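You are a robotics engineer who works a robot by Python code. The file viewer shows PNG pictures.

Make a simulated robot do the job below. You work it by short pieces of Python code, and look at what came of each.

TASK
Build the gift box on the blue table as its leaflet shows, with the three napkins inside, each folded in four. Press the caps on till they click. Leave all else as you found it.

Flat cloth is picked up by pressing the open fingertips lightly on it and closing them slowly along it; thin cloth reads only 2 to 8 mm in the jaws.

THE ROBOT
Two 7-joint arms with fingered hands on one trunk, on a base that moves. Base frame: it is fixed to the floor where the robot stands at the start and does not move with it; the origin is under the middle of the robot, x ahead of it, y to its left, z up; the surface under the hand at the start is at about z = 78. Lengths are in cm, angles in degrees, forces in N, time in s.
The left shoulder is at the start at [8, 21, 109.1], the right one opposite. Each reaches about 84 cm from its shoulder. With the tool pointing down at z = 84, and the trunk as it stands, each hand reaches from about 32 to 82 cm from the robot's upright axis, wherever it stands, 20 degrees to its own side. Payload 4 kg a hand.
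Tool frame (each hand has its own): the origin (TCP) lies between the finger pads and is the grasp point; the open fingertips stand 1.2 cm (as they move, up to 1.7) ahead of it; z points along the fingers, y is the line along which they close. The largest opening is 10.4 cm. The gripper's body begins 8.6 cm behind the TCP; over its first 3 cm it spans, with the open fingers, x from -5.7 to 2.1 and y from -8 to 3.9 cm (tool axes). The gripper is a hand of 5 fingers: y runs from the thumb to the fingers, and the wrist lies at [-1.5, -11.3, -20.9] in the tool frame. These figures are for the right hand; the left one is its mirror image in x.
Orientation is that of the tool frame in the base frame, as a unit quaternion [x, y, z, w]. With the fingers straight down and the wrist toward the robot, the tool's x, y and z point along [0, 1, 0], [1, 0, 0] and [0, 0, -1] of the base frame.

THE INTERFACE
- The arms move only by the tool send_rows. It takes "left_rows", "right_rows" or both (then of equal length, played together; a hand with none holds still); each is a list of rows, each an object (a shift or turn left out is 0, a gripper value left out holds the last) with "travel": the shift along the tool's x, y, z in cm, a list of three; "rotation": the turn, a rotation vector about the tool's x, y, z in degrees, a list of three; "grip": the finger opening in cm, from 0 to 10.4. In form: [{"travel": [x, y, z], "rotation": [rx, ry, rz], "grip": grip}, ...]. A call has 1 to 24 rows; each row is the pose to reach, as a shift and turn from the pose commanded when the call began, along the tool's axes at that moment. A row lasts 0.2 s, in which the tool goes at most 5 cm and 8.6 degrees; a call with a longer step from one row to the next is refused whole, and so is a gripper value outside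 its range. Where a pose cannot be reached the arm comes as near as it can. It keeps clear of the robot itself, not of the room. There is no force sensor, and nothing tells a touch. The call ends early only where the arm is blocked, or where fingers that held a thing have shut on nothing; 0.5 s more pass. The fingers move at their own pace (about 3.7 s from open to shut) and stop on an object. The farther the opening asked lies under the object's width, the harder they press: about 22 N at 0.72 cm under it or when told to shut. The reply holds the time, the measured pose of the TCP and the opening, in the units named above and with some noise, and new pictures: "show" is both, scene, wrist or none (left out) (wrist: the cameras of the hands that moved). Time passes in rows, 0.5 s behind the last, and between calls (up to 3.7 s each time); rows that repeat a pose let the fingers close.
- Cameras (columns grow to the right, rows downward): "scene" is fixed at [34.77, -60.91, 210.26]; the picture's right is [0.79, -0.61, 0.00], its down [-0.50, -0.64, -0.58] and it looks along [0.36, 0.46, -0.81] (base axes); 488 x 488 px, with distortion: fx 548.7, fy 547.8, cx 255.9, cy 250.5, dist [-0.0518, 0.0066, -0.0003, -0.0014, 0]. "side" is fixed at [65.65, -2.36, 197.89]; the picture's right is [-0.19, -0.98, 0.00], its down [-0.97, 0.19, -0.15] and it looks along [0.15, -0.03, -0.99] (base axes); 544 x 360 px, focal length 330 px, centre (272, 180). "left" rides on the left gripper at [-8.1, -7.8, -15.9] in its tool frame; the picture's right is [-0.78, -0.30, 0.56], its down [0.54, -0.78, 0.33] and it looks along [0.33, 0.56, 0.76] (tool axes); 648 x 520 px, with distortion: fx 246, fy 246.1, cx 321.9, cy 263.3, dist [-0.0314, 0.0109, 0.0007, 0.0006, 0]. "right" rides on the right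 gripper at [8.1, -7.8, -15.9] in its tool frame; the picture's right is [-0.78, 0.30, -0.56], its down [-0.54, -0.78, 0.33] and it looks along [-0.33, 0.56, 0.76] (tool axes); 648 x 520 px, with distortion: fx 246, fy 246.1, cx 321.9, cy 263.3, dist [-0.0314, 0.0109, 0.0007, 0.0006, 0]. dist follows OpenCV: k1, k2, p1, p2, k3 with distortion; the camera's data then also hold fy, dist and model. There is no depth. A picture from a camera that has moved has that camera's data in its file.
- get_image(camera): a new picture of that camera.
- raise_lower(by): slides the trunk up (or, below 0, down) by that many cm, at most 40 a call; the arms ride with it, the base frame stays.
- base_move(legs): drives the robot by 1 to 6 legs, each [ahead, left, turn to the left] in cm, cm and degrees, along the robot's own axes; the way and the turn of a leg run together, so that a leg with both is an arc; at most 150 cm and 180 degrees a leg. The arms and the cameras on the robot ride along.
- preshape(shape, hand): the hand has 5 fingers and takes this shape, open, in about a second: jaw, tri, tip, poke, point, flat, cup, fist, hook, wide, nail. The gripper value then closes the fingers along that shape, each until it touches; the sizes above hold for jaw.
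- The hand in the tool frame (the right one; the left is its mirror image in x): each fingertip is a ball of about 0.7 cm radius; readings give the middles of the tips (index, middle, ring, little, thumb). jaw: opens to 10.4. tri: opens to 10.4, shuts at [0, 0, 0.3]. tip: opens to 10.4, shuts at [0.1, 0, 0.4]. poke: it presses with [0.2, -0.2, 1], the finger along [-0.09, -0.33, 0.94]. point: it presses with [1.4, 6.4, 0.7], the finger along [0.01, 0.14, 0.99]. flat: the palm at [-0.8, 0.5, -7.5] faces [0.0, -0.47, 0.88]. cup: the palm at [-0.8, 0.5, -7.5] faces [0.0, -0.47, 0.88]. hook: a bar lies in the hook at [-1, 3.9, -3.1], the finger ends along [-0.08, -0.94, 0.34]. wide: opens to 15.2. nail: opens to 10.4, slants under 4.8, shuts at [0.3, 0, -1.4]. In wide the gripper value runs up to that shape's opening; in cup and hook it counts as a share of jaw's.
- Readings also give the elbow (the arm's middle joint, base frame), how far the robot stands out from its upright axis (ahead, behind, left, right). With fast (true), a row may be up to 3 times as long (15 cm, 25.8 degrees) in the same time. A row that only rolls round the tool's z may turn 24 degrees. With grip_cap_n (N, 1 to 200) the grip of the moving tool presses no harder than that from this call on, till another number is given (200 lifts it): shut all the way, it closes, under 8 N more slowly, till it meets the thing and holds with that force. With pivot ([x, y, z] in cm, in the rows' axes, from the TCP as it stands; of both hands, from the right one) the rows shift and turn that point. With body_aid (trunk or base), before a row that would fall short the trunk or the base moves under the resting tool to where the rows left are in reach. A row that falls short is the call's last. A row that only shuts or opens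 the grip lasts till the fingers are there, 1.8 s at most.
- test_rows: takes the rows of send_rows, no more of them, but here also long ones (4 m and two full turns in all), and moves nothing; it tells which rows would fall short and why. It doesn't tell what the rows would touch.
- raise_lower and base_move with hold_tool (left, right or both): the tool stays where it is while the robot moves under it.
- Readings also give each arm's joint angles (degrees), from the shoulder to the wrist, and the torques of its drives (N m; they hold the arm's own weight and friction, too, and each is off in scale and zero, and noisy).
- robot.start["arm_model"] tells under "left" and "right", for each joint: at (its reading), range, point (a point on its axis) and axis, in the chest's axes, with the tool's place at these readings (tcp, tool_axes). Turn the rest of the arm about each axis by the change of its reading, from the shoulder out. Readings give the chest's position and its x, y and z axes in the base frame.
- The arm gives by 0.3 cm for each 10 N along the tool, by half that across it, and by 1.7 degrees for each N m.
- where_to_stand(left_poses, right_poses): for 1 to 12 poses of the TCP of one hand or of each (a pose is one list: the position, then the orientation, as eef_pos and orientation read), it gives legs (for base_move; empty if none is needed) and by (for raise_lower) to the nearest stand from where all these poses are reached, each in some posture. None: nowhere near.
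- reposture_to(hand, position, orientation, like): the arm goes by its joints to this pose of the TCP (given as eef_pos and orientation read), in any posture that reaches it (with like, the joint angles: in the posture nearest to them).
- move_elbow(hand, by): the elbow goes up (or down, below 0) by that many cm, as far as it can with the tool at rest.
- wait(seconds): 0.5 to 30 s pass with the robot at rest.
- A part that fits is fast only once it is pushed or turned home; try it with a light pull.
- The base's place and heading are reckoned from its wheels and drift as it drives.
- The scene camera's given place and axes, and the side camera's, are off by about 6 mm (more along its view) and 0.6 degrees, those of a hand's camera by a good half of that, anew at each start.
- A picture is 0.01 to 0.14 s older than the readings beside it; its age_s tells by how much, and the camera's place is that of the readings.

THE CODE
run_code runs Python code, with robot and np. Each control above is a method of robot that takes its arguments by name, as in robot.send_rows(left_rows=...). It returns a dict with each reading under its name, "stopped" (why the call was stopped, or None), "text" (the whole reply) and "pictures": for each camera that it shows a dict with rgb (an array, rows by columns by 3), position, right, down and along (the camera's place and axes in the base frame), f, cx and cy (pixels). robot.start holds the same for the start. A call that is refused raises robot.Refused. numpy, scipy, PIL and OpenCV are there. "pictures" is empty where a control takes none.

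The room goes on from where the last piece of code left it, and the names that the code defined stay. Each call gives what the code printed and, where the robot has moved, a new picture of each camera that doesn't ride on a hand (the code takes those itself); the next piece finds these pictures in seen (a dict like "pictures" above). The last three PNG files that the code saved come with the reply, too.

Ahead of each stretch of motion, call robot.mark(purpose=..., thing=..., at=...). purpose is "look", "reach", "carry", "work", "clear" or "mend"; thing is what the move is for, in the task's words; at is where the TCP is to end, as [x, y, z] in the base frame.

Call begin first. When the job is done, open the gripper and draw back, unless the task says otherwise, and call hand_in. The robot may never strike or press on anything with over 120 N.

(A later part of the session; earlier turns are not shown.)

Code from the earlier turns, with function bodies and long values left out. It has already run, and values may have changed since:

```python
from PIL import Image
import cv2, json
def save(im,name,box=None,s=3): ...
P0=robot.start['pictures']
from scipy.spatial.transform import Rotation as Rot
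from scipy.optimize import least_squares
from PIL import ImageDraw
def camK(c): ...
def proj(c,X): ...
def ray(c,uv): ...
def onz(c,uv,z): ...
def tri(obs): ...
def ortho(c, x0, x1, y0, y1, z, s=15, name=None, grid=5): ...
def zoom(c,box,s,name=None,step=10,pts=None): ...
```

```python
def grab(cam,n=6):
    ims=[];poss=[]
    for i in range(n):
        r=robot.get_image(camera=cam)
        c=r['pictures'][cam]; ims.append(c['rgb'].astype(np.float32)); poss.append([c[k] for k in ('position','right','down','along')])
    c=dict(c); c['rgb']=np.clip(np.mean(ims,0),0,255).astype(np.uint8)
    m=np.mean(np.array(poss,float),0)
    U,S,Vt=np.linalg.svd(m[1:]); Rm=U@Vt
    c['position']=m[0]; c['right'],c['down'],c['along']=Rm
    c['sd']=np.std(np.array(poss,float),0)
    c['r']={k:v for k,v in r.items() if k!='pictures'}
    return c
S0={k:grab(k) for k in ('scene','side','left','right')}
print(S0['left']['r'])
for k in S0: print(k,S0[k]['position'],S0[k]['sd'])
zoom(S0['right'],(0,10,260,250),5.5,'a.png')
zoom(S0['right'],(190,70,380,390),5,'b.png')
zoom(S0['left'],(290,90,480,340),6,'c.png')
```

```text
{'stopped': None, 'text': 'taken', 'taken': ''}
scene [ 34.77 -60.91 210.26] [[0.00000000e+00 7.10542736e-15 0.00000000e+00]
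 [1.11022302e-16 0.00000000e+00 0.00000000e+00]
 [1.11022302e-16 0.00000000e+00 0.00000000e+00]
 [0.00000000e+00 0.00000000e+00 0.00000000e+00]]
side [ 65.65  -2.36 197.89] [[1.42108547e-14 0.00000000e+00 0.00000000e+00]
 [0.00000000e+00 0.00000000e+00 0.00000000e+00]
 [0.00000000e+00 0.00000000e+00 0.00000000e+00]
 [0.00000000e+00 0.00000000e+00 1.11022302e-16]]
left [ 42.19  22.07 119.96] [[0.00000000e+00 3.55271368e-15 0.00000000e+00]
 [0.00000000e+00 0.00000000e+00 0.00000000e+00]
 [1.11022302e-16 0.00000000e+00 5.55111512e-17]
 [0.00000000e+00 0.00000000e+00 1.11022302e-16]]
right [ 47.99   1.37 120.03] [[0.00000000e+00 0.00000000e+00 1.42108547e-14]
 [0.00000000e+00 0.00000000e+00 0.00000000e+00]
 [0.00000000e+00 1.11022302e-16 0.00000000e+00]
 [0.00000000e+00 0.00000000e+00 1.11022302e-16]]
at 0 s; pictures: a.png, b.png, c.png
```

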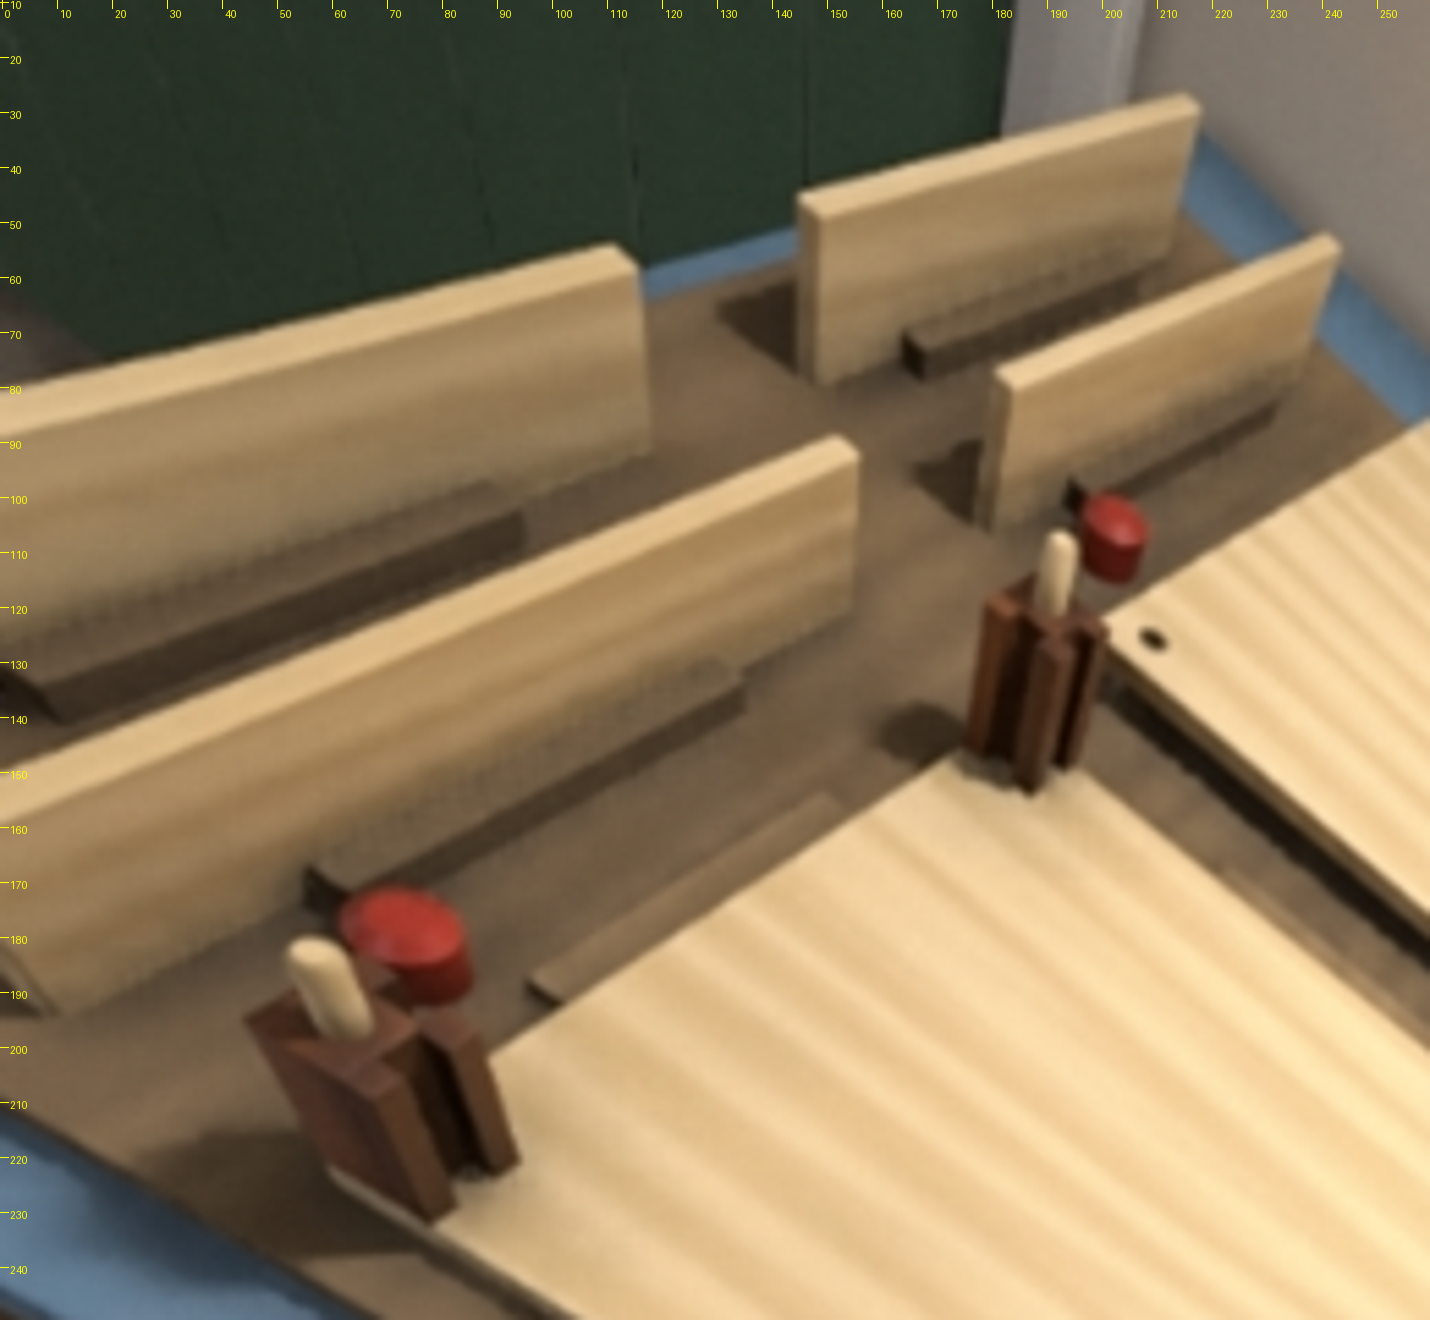

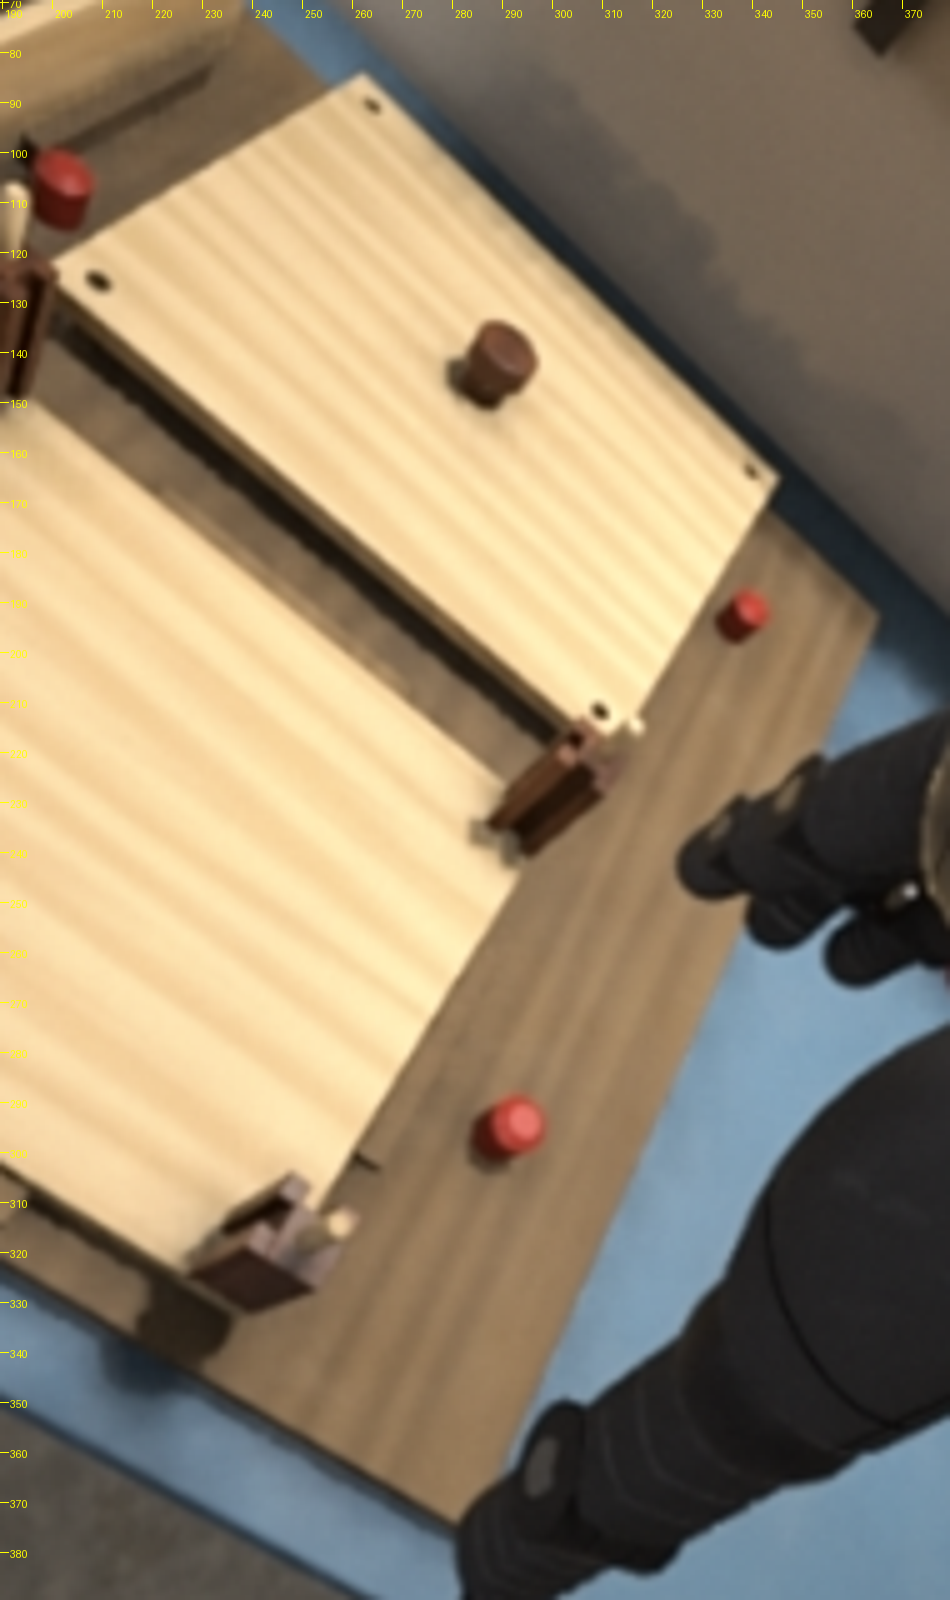

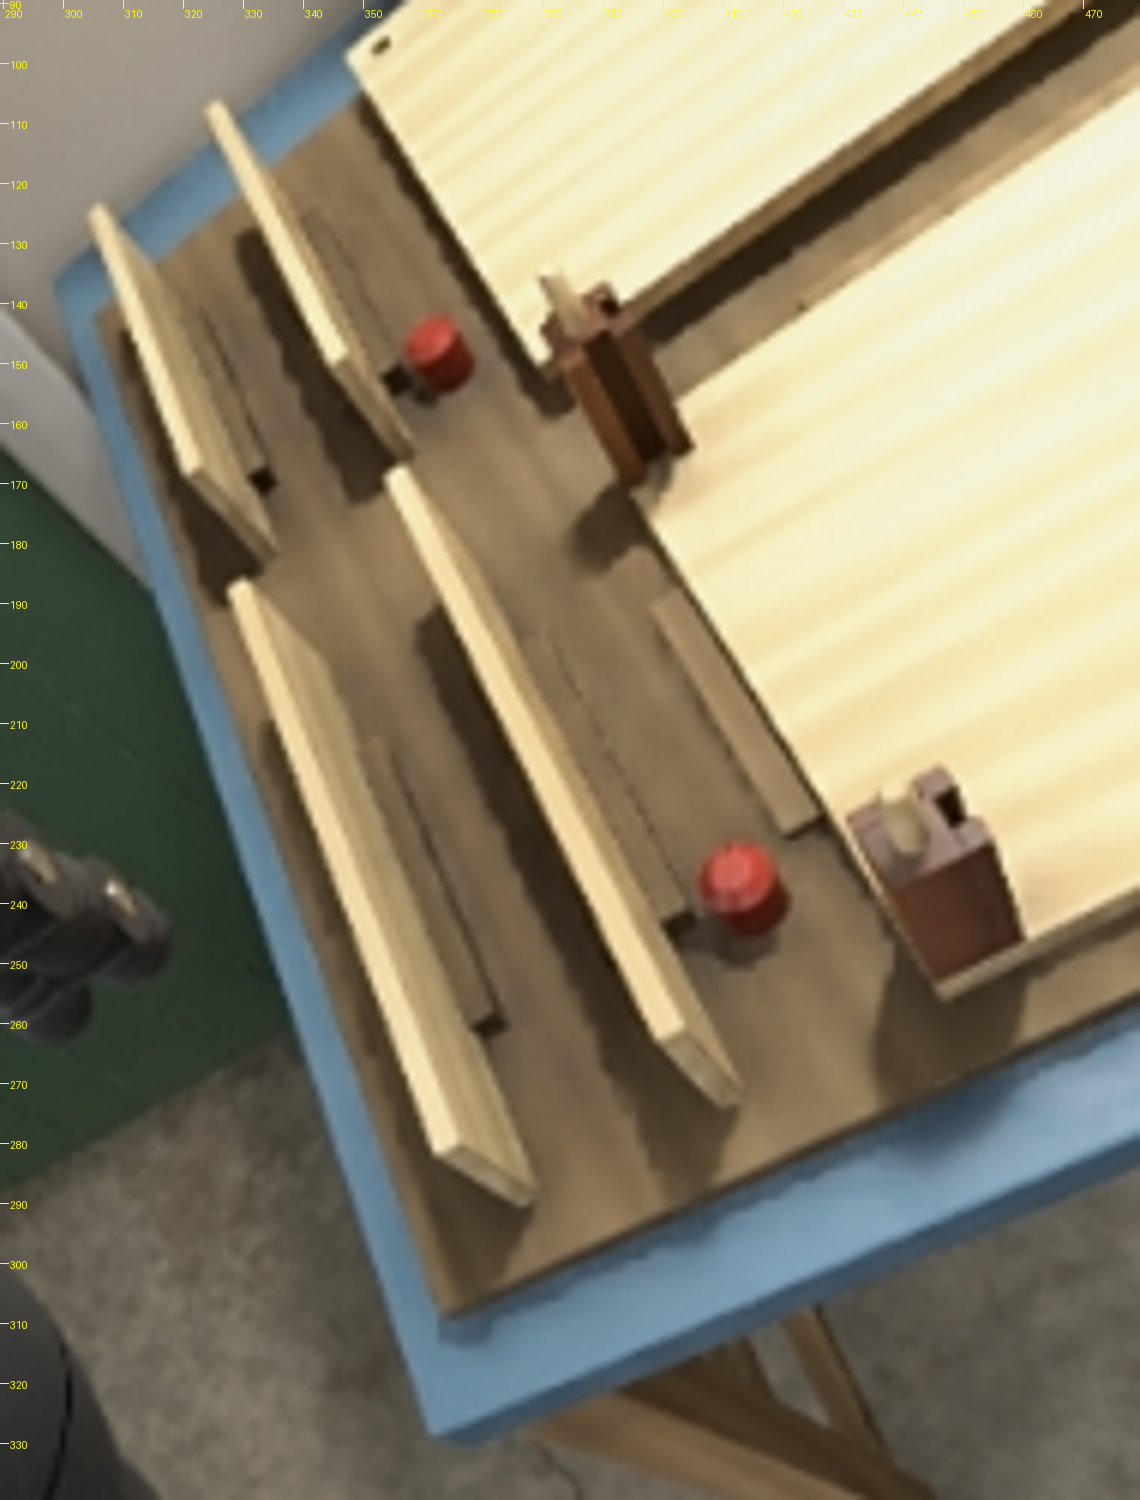

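```python
import time
zoom(S0['left'],(390,0,648,200),5.5,'a.png')
zoom(S0['side'],(145,100,335,295),7,'b.png')
zoom(S0['scene'],(100,160,390,420),5,'c.png')
```

```text
at 0 s; pictures: a.png, b.png, c.png
```

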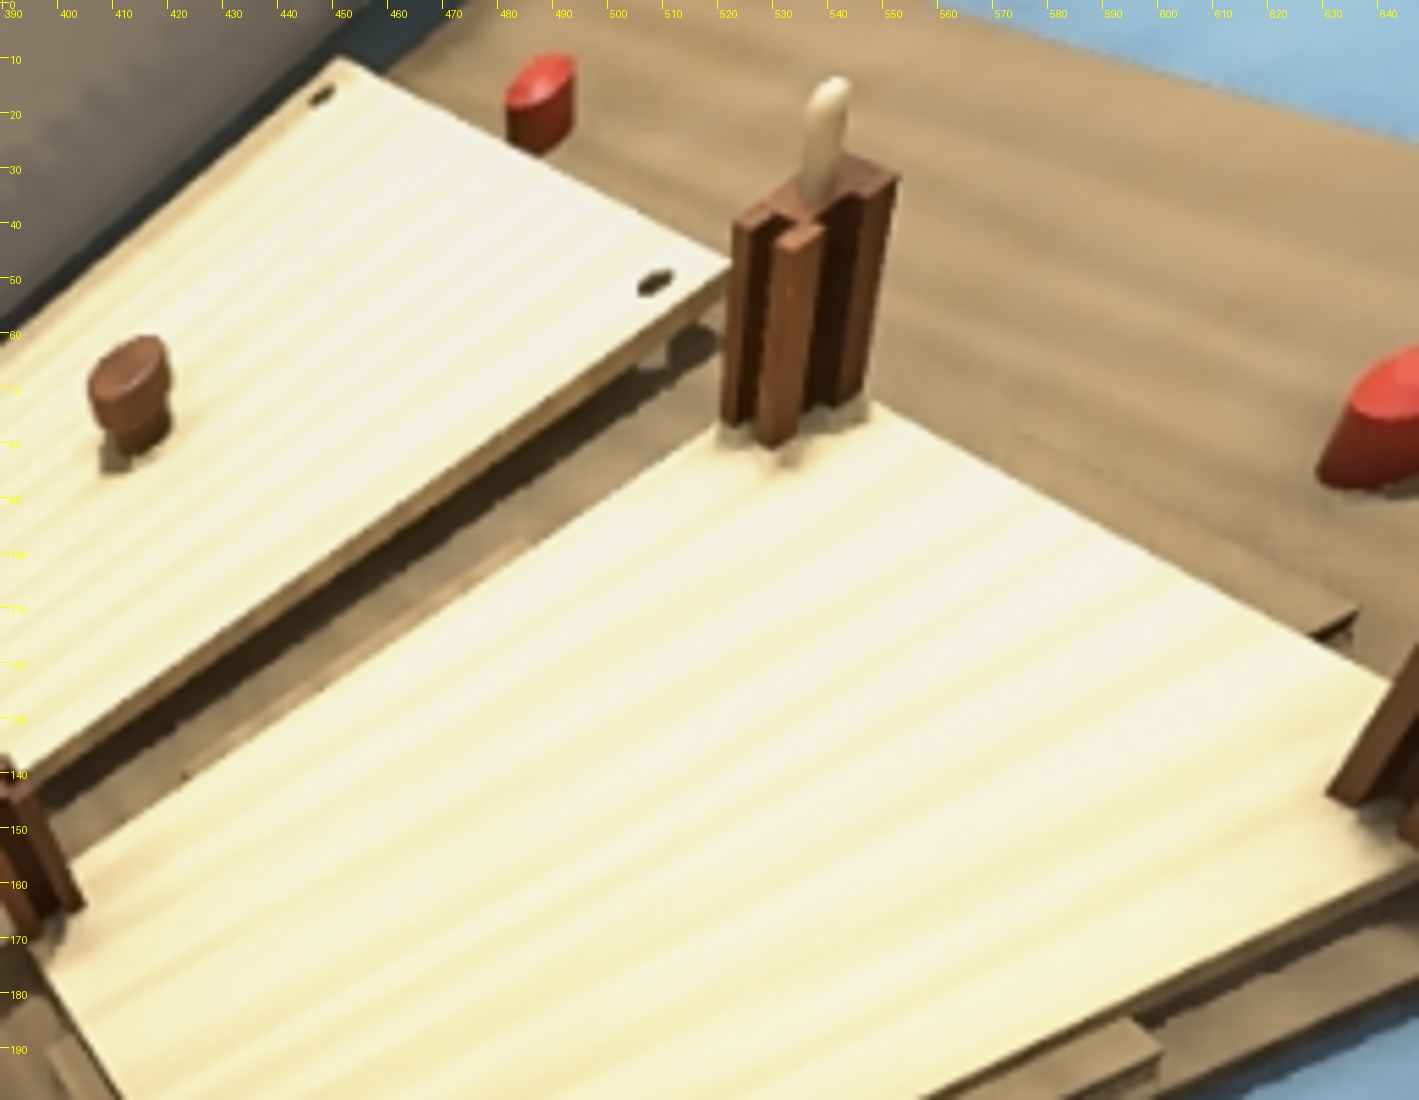

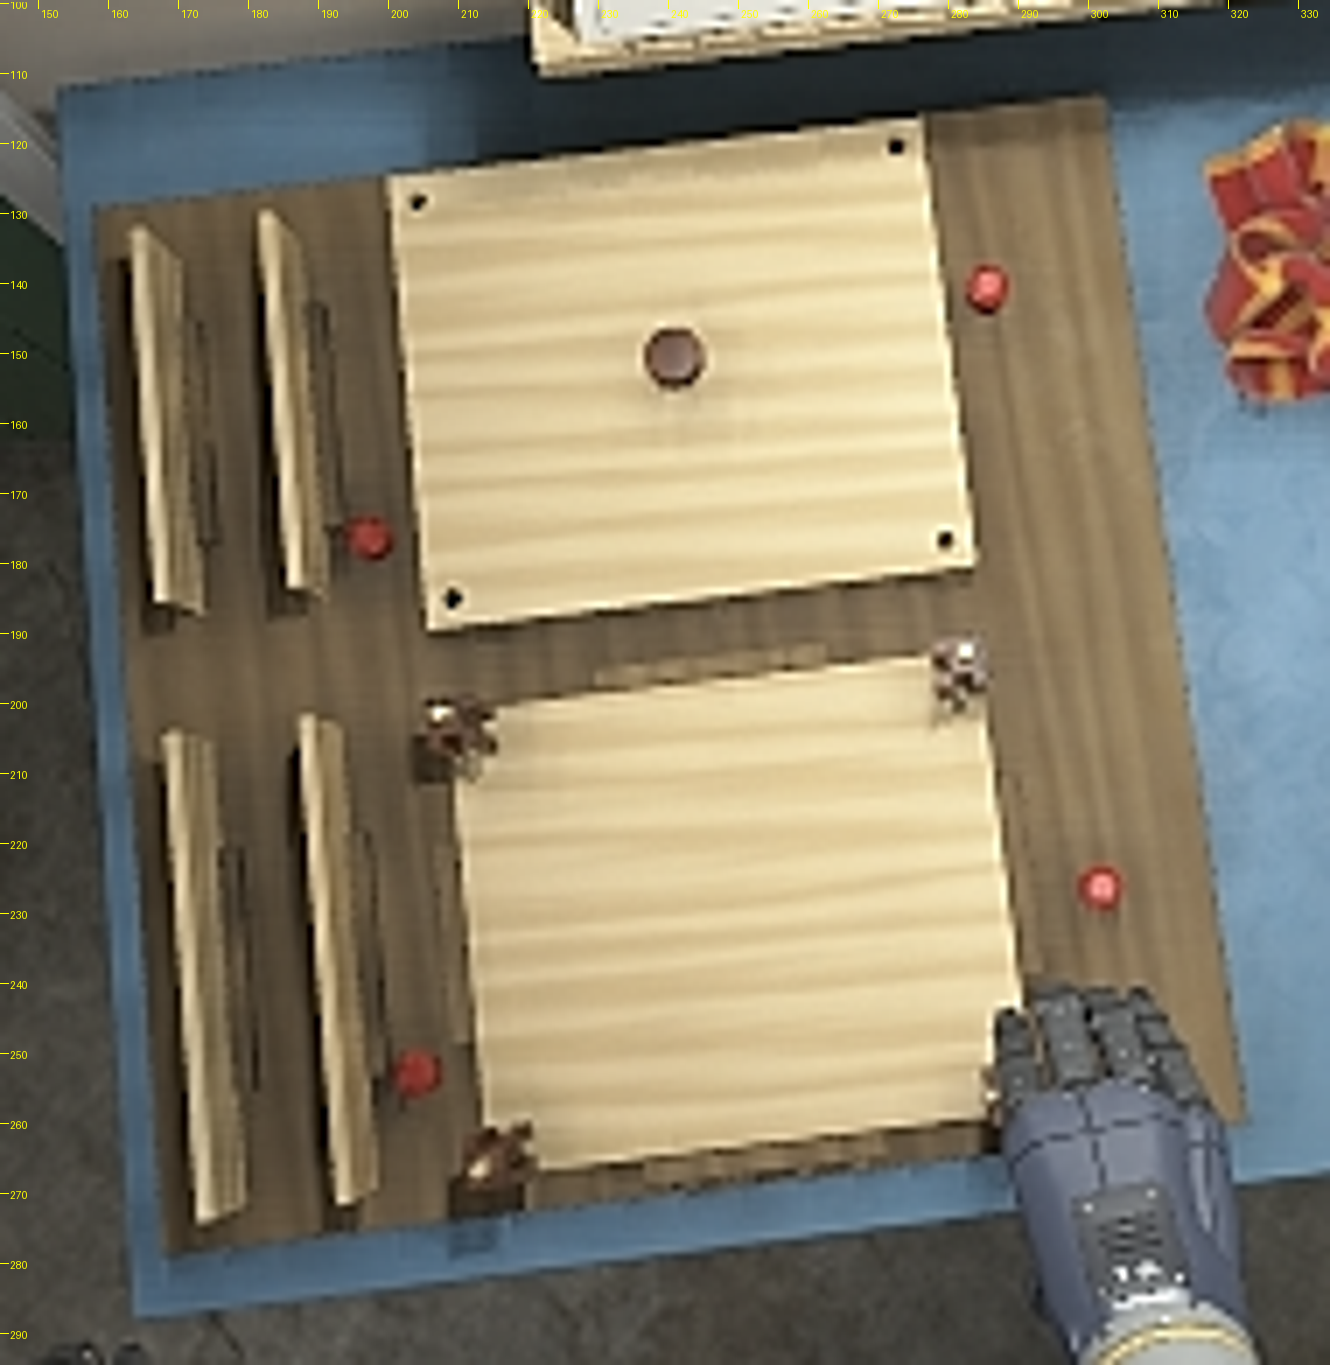

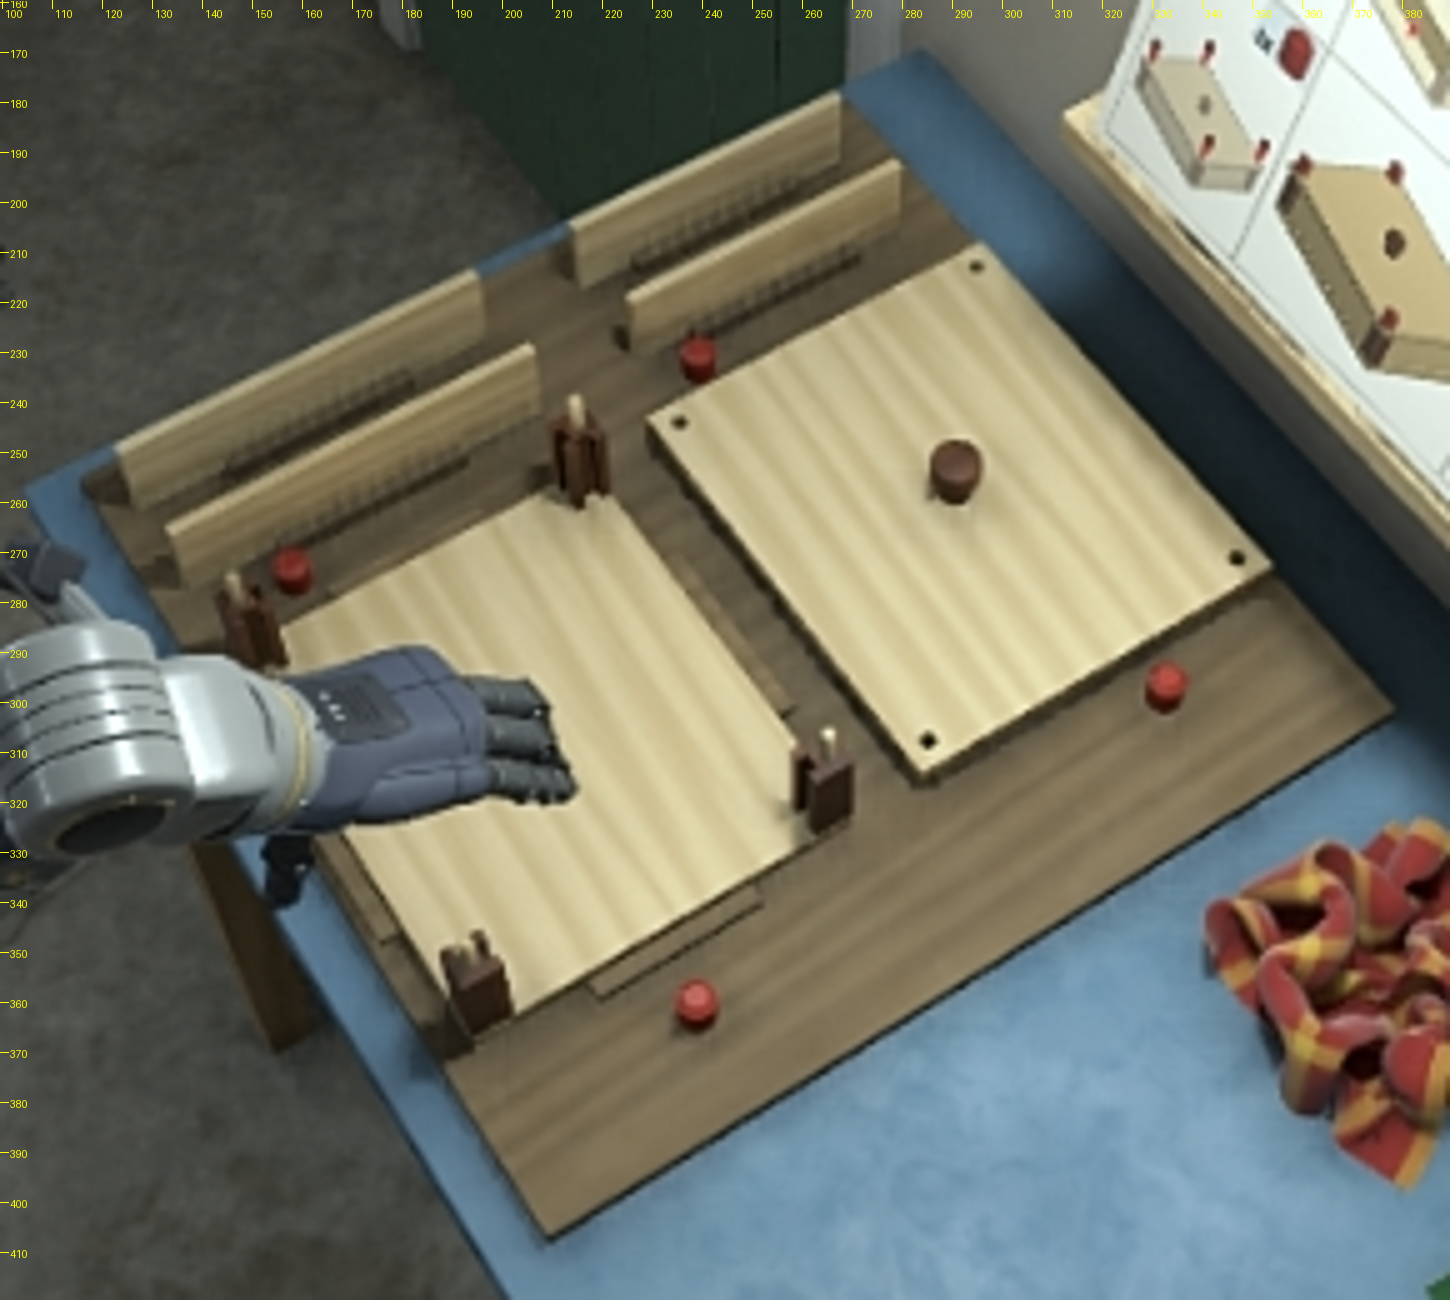

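```python
def zp(box,s,*p): return np.array([box[0]+p[0]/s-.5,box[1]+p[1]/s-.5])
ra=lambda *p:zp((0,10),5.5,*p); rb=lambda *p:zp((190,70),5,*p)
lc=lambda *p:zp((290,90),6,*p); la=lambda *p:zp((390,0),5.5,*p)
sb=lambda *p:zp((145,100),7,*p); sc=lambda *p:zp((100,160),5,*p)
OB={
'hFL':dict(right=rb(372,105),left=lc(381,46),side=sb(418,202),scene=sc(977,267)),
'hNL':dict(right=rb(98,281),side=sb(453,598),scene=sc(680,423)),
'hFR':dict(right=rb(751,471),left=la(322,96),side=sb(896,146),scene=sc(1237,558)),
'hNR':dict(right=rb(600,711),left=la(655,283),side=sb(945,540),scene=sc(928,741)),
'lFL':dict(right=rb(363,71),left=lc(345,58),side=sb(388,177),scene=sc(983,241)),
'lFR':dict(right=rb(780,478),left=la(339,56),side=sb(922,117),scene=sc(1274,565)),
'lNL':dict(left=lc(541,366),side=sb(429,631),scene=sc(645,418)),
'lNR':dict(side=sb(976,564),scene=sc(922,774)),
'bFR':dict(right=rb(879,613),side=sb(1106,96),scene=sc(1394,708)),
'bNR':dict(side=sb(1247,1124),scene=sc(549,1238)),
'bNL':dict(left=lc(448,1314),side=sb(166,1255),scene=sc(82,485)),
'bFL':dict(left=lc(93,320),side=sb(94,208)),
'tNL':dict(left=lc(430,1438),side=sb(135,1317),scene=sc(23,489)),
'tFL':dict(left=lc(53,284),side=sb(57,88),scene=sc(923,46)),
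'pFR':dict(right=rb(634,724),left=la(834,88),side=sb(965,651),scene=sc(829,735)),
'pFL':dict(right=ra(1062,541),left=lc(552,281),side=sb(439,712),scene=sc(575,401)),
'pNL':dict(right=ra(311,951),left=lc(895,801),scene=sc(233,579)),
'pNR':dict(right=rb(338,1224),scene=sc(460,951)),
'W2fl':dict(right=ra(840,433),left=lc(384,474),side=sb(300,715),scene=sc(529,342)),
'W2fr':dict(right=ra(859,455),left=lc(405,463),scene=sc(535,350)),
'W2nl':dict(left=lc(660,1043),side=sb(337,1205),scene=sc(165,526)),
'W2nr':dict(left=lc(685,1029),scene=sc(170,535)),
'W1fl':dict(right=ra(615,243),left=lc(227,588),side=sb(163,733),scene=sc(474,268)),
'W1fr':dict(right=ra(640,266),left=lc(247,577),scene=sc(480,276)),
'W1nl':dict(left=lc(437,1157),side=sb(198,1225),scene=sc(115,447)),
'W1nr':dict(left=lc(462,1143),scene=sc(119,456)),
'W3nl':dict(right=ra(797,197),left=lc(184,473),side=sb(154,604),scene=sc(569,223)),
'W3nr':dict(right=ra(820,217),left=lc(201,465),scene=sc(575,231)),
'W3fl':dict(right=ra(1187,93),left=lc(88,210),side=sb(130,228)),
'W3fr':dict(right=ra(1201,110),left=lc(102,202),scene=sc(841,98)),
'W4nl':dict(right=ra(993,372),left=lc(328,365),side=sb(288,589),scene=sc(625,293)),
'W4nr':dict(right=ra(1013,388),left=lc(346,354),scene=sc(631,301)),
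'W4fl':dict(right=ra(1329,232),left=lc(204,109),side=sb(259,212),scene=sc(895,158)),
'W4fr':dict(right=ra(1341,249),left=lc(219,99),scene=sc(901,165)),
'knob':dict(right=rb(503,353),left=la(130,368),side=sb(675,357),scene=sc(957,461)),
'cFR':dict(right=rb(749,608),left=la(541,81),side=sb(988,284),scene=sc(1167,680)),
'cNR':dict(right=rb(522,1122),side=sb(1102,886),scene=sc(697,997)),
'cNL':dict(right=ra(403,925),left=lc(733,874),side=sb(415,1072),scene=sc(291,564)),
'cFL':dict(right=ra(1116,519),left=lc(435,342),side=sb(369,537),scene=sc(698,351)),
'postNLo_top':dict(right=ra(243,1018),left=lc(889,893)),
'postNLo_bot':dict(right=ra(331,1163),left=lc(940,985)),
'postNLr_top':dict(right=ra(370,1093),left=lc(991,840)),
'postNLr_bot':dict(right=ra(433,1225),left=lc(1026,938)),
}
def adj(c,p):
    # p: shift in camera axes (3), rotvec deg in camera axes (3)
    K,d,R,t=camK(c); c=dict(c)
    c['position']=t+R.T@np.asarray(p[:3]); R2=(R.T@Rot.from_rotvec(np.radians(p[3:6])).as_matrix()).T
    c['right'],c['down'],c['along']=R2; return c
names=list(OB); cams=['left','right','side','scene']
X0=np.array([tri([(S0[k],uv) for k,uv in OB[n].items()])[0] for n in names])
sig={'left':[.2,.2,.3,.25,.25,.25],'right':[.2,.2,.3,.25,.25,.25],'side':[.5,.5,1,.5,.5,.5],'scene':[.5,.5,1,.5,.5,.5]}
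def res(x):
    C={k:adj(S0[k],x[6*i:6*i+6]) for i,k in enumerate(cams)}; X=x[24:].reshape(-1,3); r=[]
    for j,n in enumerate(names):
        for k,uv in OB[n].items(): r+=list((proj(C[k],X[j])-uv)/0.35)
    for i,k in enumerate(cams): r+=list(x[6*i:6*i+6]/sig[k])
    D=dict(zip(names,X))
    for grp in (['hFL','hNL','hFR','hNR','lFL','lFR','lNL','lNR'],['bFR','bNR','bNL','bFL'],['tNL','tFL'],['pFR','pFL','pNL','pNR'],[n for n in names if n[0]=='W'],['cFR','cNR','cNL','cFL']):
        z=np.array([D[g][2] for g in grp]); r+=list((z-z.mean())/0.03)
    return np.array(r)
sol=least_squares(res,np.r_[np.zeros(24),X0.ravel()],loss='soft_l1')
np.set_printoptions(precision=2,suppress=True,linewidth=160)
CP={k:sol.x[6*i:6*i+6] for i,k in enumerate(cams)}; print(CP)
PT=dict(zip(names,sol.x[24:].reshape(-1,3)))
for n in names: print(n,PT[n],[round(float(np.linalg.norm(proj(adj(S0[k],CP[k]),PT[n])-uv)),2) for k,uv in OB[n].items()])
```

```text
{'left': array([-0.12, -0.  ,  0.06, -0.42, -0.29,  0.23]), 'right': array([ 0.02,  0.42, -0.06,  0.07,  0.21,  0.21]), 'side': array([-0.02, -0.18,  1.03,  0.43, -0.09,  0.12]), 'scene': array([ 0.36, -0.54,  0.56, -0.54, -0.22, -0.01])}
hFL [108.04  14.47  81.75] [0.11, 0.25, 0.22, 0.04]
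hNL [87.13 16.17 81.74] [0.08, 0.07, 0.13]
hFR [106.05 -10.39  81.74] [0.05, 0.09, 0.03, 0.03]
hNR [85.09 -8.73 81.74] [0.11, 0.06, 0.22, 0.14]
lFL [109.62  15.81  81.74] [0.33, 0.39, 0.09, 0.1]
lFR [107.37 -11.97  81.74] [0.23, 0.33, 0.2, 0.08]
lNL [85.71 17.61 81.75] [0.11, 0.07, 0.19]
lNR [ 83.59 -10.05  81.74] [0.23, 0.2]
bFR [107.54 -21.92  79.19] [0.53, 0.53, 0.12]
bNR [ 53.86 -17.71  79.18] [0.13, 0.09]
bNL [58.15 35.71 79.18] [0.05, 0.43, 0.7]
bFL [111.94  31.75  79.18] [0.07, 0.06]
tNL [55.47 38.25 77.92] [0.12, 0.13, 0.15]
tFL [119.47  33.13  77.92] [0.17, 0.15, 0.11]
pFR [78.6  -8.26 88.86] [0.22, 0.17, 0.2, 0.06]
pFL [80.6  16.63 88.85] [0.38, 1.58, 0.29, 0.04]
pNL [59.67 18.36 88.85] [0.5, 1.06, 0.52]
pNR [57.66 -6.6  88.85] [0.34, 1.63]
W2fl [82.28 23.85 85.35] [0.09, 0.03, 0.22, 0.22]
W2fr [82.08 23.14 85.34] [0.12, 0.23, 0.36]
W2nl [59.22 25.69 85.34] [0.15, 0.08, 0.27]
W2nr [59.17 25.   85.34] [0.08, 0.19]
W1fl [82.81 30.35 85.34] [0.16, 0.13, 0.28, 0.02]
W1fr [82.7  29.61 85.34] [0.13, 0.49, 0.18]
W1nl [59.71 32.17 85.34] [0.09, 0.29, 0.39]
W1nr [59.68 31.4  85.34] [0.06, 0.1]
W3nl [89.14 29.82 85.34] [0.22, 0.53, 0.38, 0.26]
W3nr [89.06 29.1  85.34] [0.05, 0.21, 0.25]
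W3fl [108.21  28.28  85.35] [0.01, 0.24, 0.19]
W3fr [108.    27.57  85.34] [0.03, 0.07, 0.16]
W4nl [88.6  23.37 85.34] [0.45, 0.39, 0.28, 0.24]
W4nr [88.55 22.68 85.34] [0.19, 0.17, 0.2]
W4fl [107.68  21.84  85.35] [0.21, 0.16, 0.08, 0.39]
W4fr [107.47  21.13  85.34] [0.12, 0.08, 0.15]
knob [96.46  2.77 84.51] [1.26, 0.26, 0.07, 0.58]
cFR [ 97.86 -13.61  81.28] [0.73, 0.03, 0.3, 0.13]
cNR [ 66.64 -12.89  81.3 ] [0.25, 0.12, 0.41]
cNL [64.39 21.99 81.29] [0.26, 0.58, 0.29, 0.2]
cFL [91.18 19.95 81.29] [0.45, 0.63, 0.18, 0.14]
postNLo_top [58.84 19.43 86.44] [0.3, 0.38]
postNLo_bot [58.82 19.31 80.53] [0.03, 0.03]
postNLr_top [58.67 17.09 86.54] [0.05, 0.06]
postNLr_bot [58.64 17.02 80.68] [0.24, 0.27]
at 0 s; pictures: none, as the robot has not moved
```

```python
C0={k:adj(S0[k],CP[k]) for k in cams}
ortho(C0['right'],-20,120,-130,70,0,6,'a.png',10)
ortho(C0['left'],-20,120,-60,140,0,6,'b.png',10)
ortho(C0['scene'],-20,120,-60,140,0,6,'c.png',10)
print('ledge L',tri([(C0['side'],sb(540,78)),(C0['scene'],sc(1065,120)),(C0['right'],np.array([702,52])/2)]))
print('ledge R',tri([(C0['side'],zp((305,85),8,592,45)),(C0['scene'],zp((325,310),7,795,50)),(C0['right'],np.array([992,406])/2)]))
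print('teal',tri([(C0['side'],np.array([1203,648])/2.5),(C0['right'],np.array([748,975])/2)]))
```

```text
ledge L (array([104.2 ,   5.24, 104.91]), [0.35, 0.5, 0.21])
ledge R (array([100.75, -40.78, 104.98]), [0.45, 0.45, 0.34])
teal (array([  34.33, -105.93,   19.5 ]), [2.5, 2.5])
at 0 s; pictures: a.png, b.png, c.png
```

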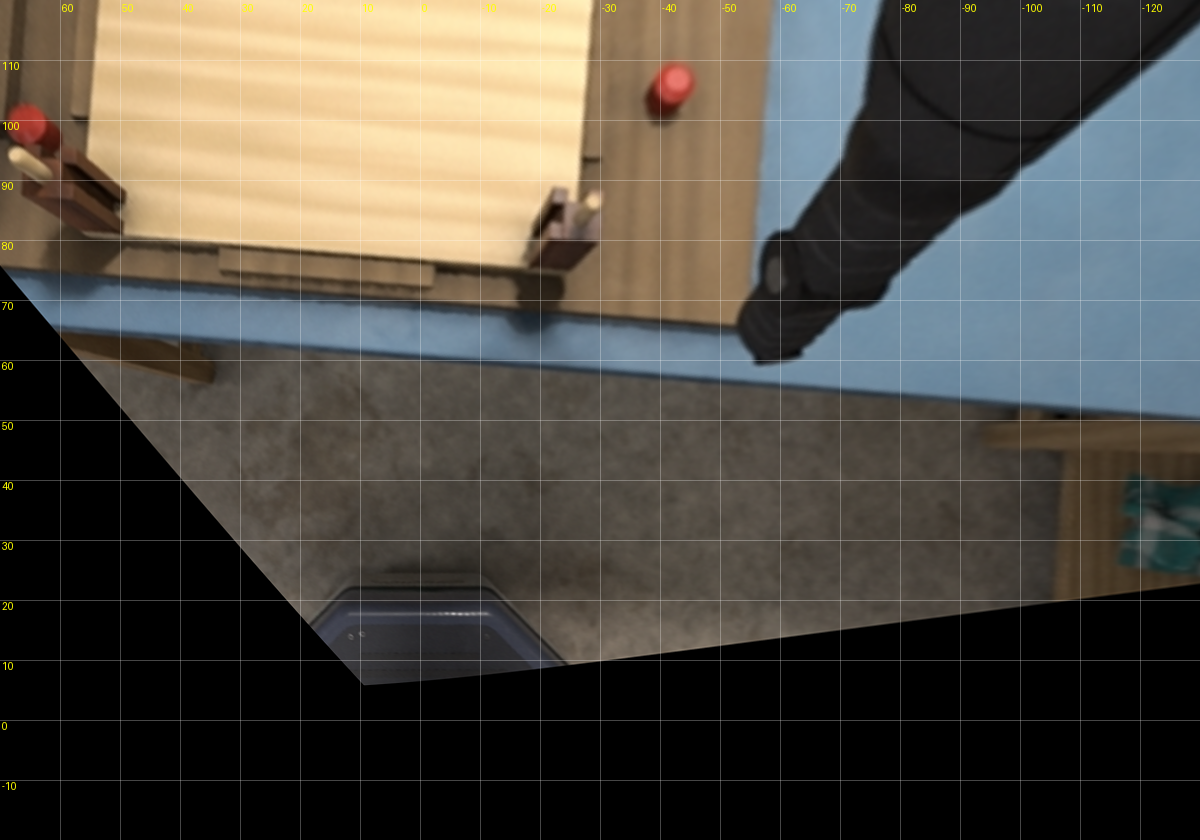

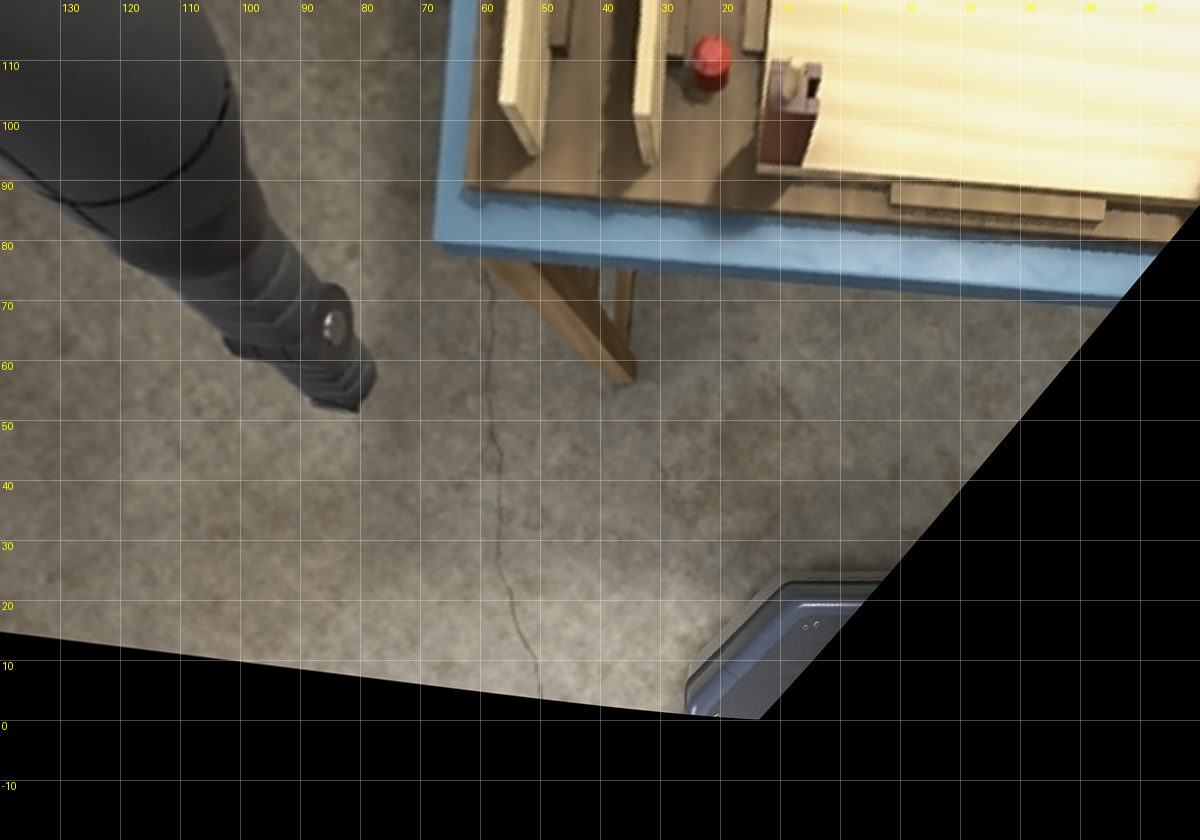

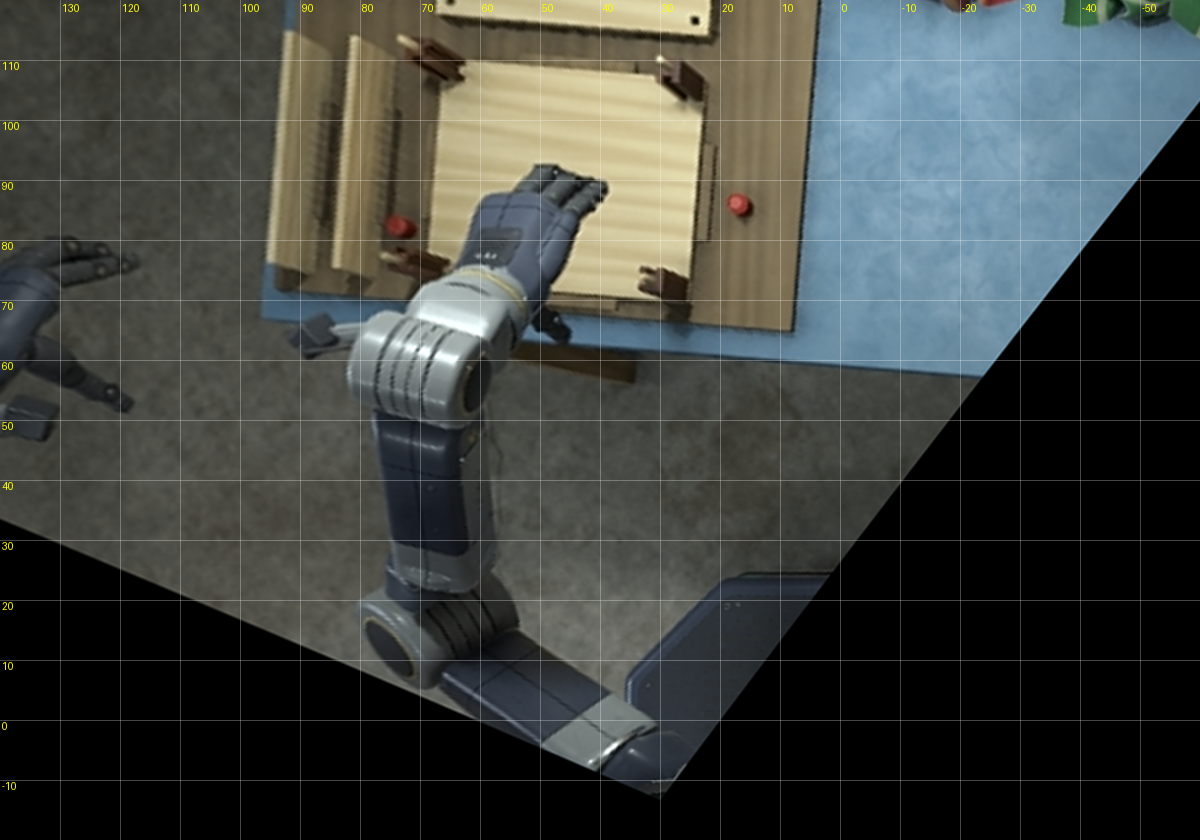

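```python
AM=robot.start['arm_model']
def rv(v): return Rot.from_rotvec(v).as_matrix()
def fk(h,q,allp=False):
    m=AM[h]; R=np.eye(3); t=np.zeros(3); pts=[];axs=[]
    for i in range(7):
        a=np.array(m['axis'][i]);a=a/np.linalg.norm(a); p=np.array(m['point'][i])
        pts.append(R@p+t); axs.append(R@a)
        Ri=rv(a*np.radians(q[i]-m['at'][i])); t=R@(p-Ri@p)+t; R=R@Ri
    T=R@np.array(m['tool_axes']).T; P=R@np.array(m['tcp'])+t
    return (P,T,np.array(pts),np.array(axs)) if allp else (P,T)
RD=np.array([[0,1,0],[1,0,0],[0,0,-1.]]).T
def Rz(a): return rv([0,0,np.radians(a)])
def Rx(a): return rv([np.radians(a),0,0])
def Ry(a): return rv([0,np.radians(a),0])
def ori(yaw,tx=0,ty=0): # yaw of closing axis; tx: about tool x, ty: about tool y
    return Rz(yaw)@RD@Ry(ty)@Rx(tx)
def ik(h,P,R,stand,q0=None,zc=109.1):
    B=Rz(stand[2]); Pc=B.T@(np.array(P)-np.array([stand[0],stand[1],zc])); Rc=B.T@R
    rg=np.array(AM[h]['range']); q0=np.array(AM[h]['at']) if q0 is None else np.array(q0)
    mid=rg.mean(1); half=(rg[:,1]-rg[:,0])/2
    def f(q):
        p,T=fk(h,q); return np.r_[p-Pc,Rot.from_matrix(T@Rc.T).as_rotvec()*30,0.15*((q-mid)/half)**3,0.0005*(q-q0)]
    s=least_squares(f,np.clip(q0,rg[:,0]+1,rg[:,1]-1),bounds=(rg[:,0],rg[:,1]))
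    e=f(s.x); marg=np.minimum(s.x-rg[:,0],rg[:,1]-s.x)
    el=B@fk(h,s.x,True)[2][3]+np.array([stand[0],stand[1],zc])
    return s.x,np.linalg.norm(e[:6]),marg.min(),el
for h in AM: print(fk(h,AM[h]['at']))
TH=-4.6; BC=np.array([69.13,5.03,0])
def kit(u,v,z): return BC+Rz(TH)@np.array([u,v,z])
tests=[('W2 pick','left',[70.7,24.4,83.3],-90),('W1 pick','left',[71.2,30.9,83.3],-90),('W4 pick','left',[98.1,22.2,83.3],-90),('W3 pick','left',[98.6,28.7,83.3],-90),
('near','left',kit(-10.5,0,84.6),0),('far','left',kit(10.5,0,84.6),0),('leftw','left',kit(0,12.5,84.6),-90),('rightw','left',kit(0,-12.5,84.6),-90)]
for stand in [(22,5,-4.6),(26,3,-4.6),(26,-3,-4.6)]:
  for ty in (0,20):
    print(stand,ty, ori(-90,0,ty)[:,2])
    for n,h,P,yaw in tests:
        q,e,m,el=ik(h,P,ori(yaw+TH,0,ty),stand); print('  ',n,q.round(0),round(e,2),round(m),el.round(0))
```

```text
(array([49.48, 29.8 , -4.53]), array([[-0.  ,  1.  ,  0.01],
       [ 1.  ,  0.  , -0.  ],
       [-0.  ,  0.01, -1.  ]]))
(array([55.17, -7.17, -4.69]), array([[-0.,  1.,  0.],
       [ 1.,  0.,  0.],
       [ 0.,  0., -1.]]))
(22, 5, -4.6) 0 [ 0.  0. -1.]
   W2 pick [ 58.  72. -79.  80. 105. -85. -70.] 0.0 30 [ 47.  49. 100.]
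   W1 pick [ 63.  74. -79.  73. 109. -89. -80.] 0.0 26 [ 45.  51. 101.]
   W4 pick [  12.   85.  -33.    2.   69.  -85. -102.] 7.75 0 [ 61.  30. 105.]
   W3 pick [  17.   85.  -34.    2.   69.  -87. -106.] 8.96 0 [ 60.  33. 105.]
   near [  21.   90. -100.  126.   49.  -93.  107.] 0.0 21 [ 60.  36. 109.]
   far [ 20.  77. -83.  85.  43. -79.  65.] 0.0 36 [ 59.  35. 102.]
   leftw [ 51.  72. -77.  85. 102. -81. -59.] 0.0 34 [50. 47. 99.]
   rightw [ 12.  70. -71.  76.  85. -71. -33.] 0.0 44 [59. 30. 98.]
(22, 5, -4.6) 20 [ 0.34  0.   -0.94]
   W2 pick [ 70.  62. -76.  97.  92. -76. -76.] 0.0 37 [41. 50. 95.]
   W1 pick [ 75.  63. -74.  90.  97. -81. -87.] 0.0 32 [39. 51. 95.]
   W4 pick [  13.   84.  -30.    2.   71.  -76. -115.] 2.28 0 [ 61.  31. 104.]
   W3 pick [  19.   84.  -30.    2.   71.  -78. -120.] 3.63 0 [ 60.  33. 104.]
   near [   2.  100. -107.  115.   64. -101.  107.] 0.0 14 [ 61.  26. 115.]
   far [  7.  84. -92.  76.  44. -90.  63.] 0.0 25 [ 61.  29. 106.]
   leftw [ 62.  63. -77. 102.  87. -71. -63.] 0.0 44 [44. 49. 95.]
   rightw [ 17.  67. -76.  93.  63. -63. -26.] 0.0 52 [58. 33. 97.]
(26, 3, -4.6) 0 [ 0.  0. -1.]
   W2 pick [ 67.  72. -82.  89. 106. -85. -70.] 0.0 30 [ 47.  49. 100.]
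   W1 pick [ 71.  74. -82.  81. 110. -89. -81.] 0.0 26 [ 45.  50. 101.]
   W4 pick [  14.   85.  -34.    2.   70.  -89. -103.] 4.87 0 [ 64.  29. 105.]
   W3 pick [  20.   85.  -35.    2.   70.  -91. -108.] 6.28 0 [ 64.  32. 105.]
   near [  20.   92. -103.  134.   49.  -96.  116.] 0.0 13 [ 64.  33. 111.]
   far [ 26.  78. -87.  96.  44. -81.  71.] 0.0 34 [ 62.  36. 103.]
   leftw [ 60.  71. -80.  95. 103. -81. -58.] 0.0 34 [50. 47. 99.]
   rightw [ 18.  69. -75.  88.  84. -70. -26.] 0.0 45 [62. 32. 98.]
(26, 3, -4.6) 20 [ 0.34  0.   -0.94]
   W2 pick [ 80.  60. -79. 104.  93. -78. -78.] 0.0 27 [40. 49. 94.]
   W1 pick [ 84.  62. -76.  96.  98. -83. -89.] 0.0 23 [38. 49. 95.]
   W4 pick [  19.   79.  -40.   13.   80.  -81. -112.] 0.01 11 [ 63.  32. 102.]
   W3 pick [  22.   84.  -31.    2.   72.  -83. -121.] 1.01 0 [ 63.  33. 104.]
   near [  -0.  103. -109.  123.   68. -102.  116.] 0.0 13 [ 65.  22. 116.]
   far [ 12.  88. -97.  88.  47. -92.  71.] 0.0 23 [ 65.  29. 108.]
   leftw [ 71.  62. -80. 111.  88. -72. -63.] 0.0 36 [44. 48. 95.]
   rightw [ 22.  66. -81. 104.  60. -63. -19.] 0.0 43 [61. 33. 97.]
(26, -3, -4.6) 0 [ 0.  0. -1.]
   W2 pick [ 72.  74. -82.  83. 110. -89. -79.] 0.0 26 [ 45.  45. 101.]
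   W1 pick [ 74.  77. -83.  73. 113. -94. -90.] 0.0 21 [ 44.  45. 102.]
   W4 pick [  19.   85.  -35.    2.   70.  -91. -108.] 5.8 0 [ 64.  26. 105.]
   W3 pick [  24.   85.  -35.    2.   69.  -92. -112.] 7.64 0 [ 63.  28. 105.]
   near [  40.   88. -104.  143.   42.  -93.  105.] 0.0 4 [ 59.  36. 109.]
   far [ 38.  77. -87. 101.  45. -79.  64.] 0.0 36 [ 59.  35. 102.]
   leftw [ 67.  73. -81.  91. 107. -85. -67.] 0.0 30 [ 47.  43. 100.]
   rightw [ 30.  69. -77.  94.  88. -71. -31.] 0.0 44 [60. 31. 98.]
(26, -3, -4.6) 20 [ 0.34  0.   -0.94]
   W2 pick [ 84.  61. -76.  98.  97. -83. -88.] 0.0 23 [38. 43. 94.]
   W1 pick [ 86.  64. -74.  88. 102. -88. -98.] 0.0 21 [37. 44. 96.]
   W4 pick [  21.   84.  -31.    2.   72.  -83. -121.] 0.52 0 [ 63.  27. 104.]
   W3 pick [  27.   84.  -31.    2.   72.  -85. -126.] 2.54 0 [ 62.  29. 104.]
   near [  12.  102. -110.  133.   62. -102.  115.] 0.0 13 [ 64.  23. 116.]
   far [ 24.  87. -96.  96.  45. -90.  68.] 0.0 25 [ 63.  29. 108.]
   leftw [ 79.  62. -78. 107.  94. -78. -75.] 0.0 28 [41. 43. 95.]
   rightw [ 35.  65. -83. 110.  65. -63. -26.] 0.0 37 [58. 33. 96.]
at 0 s; pictures: none, as the robot has not moved
```

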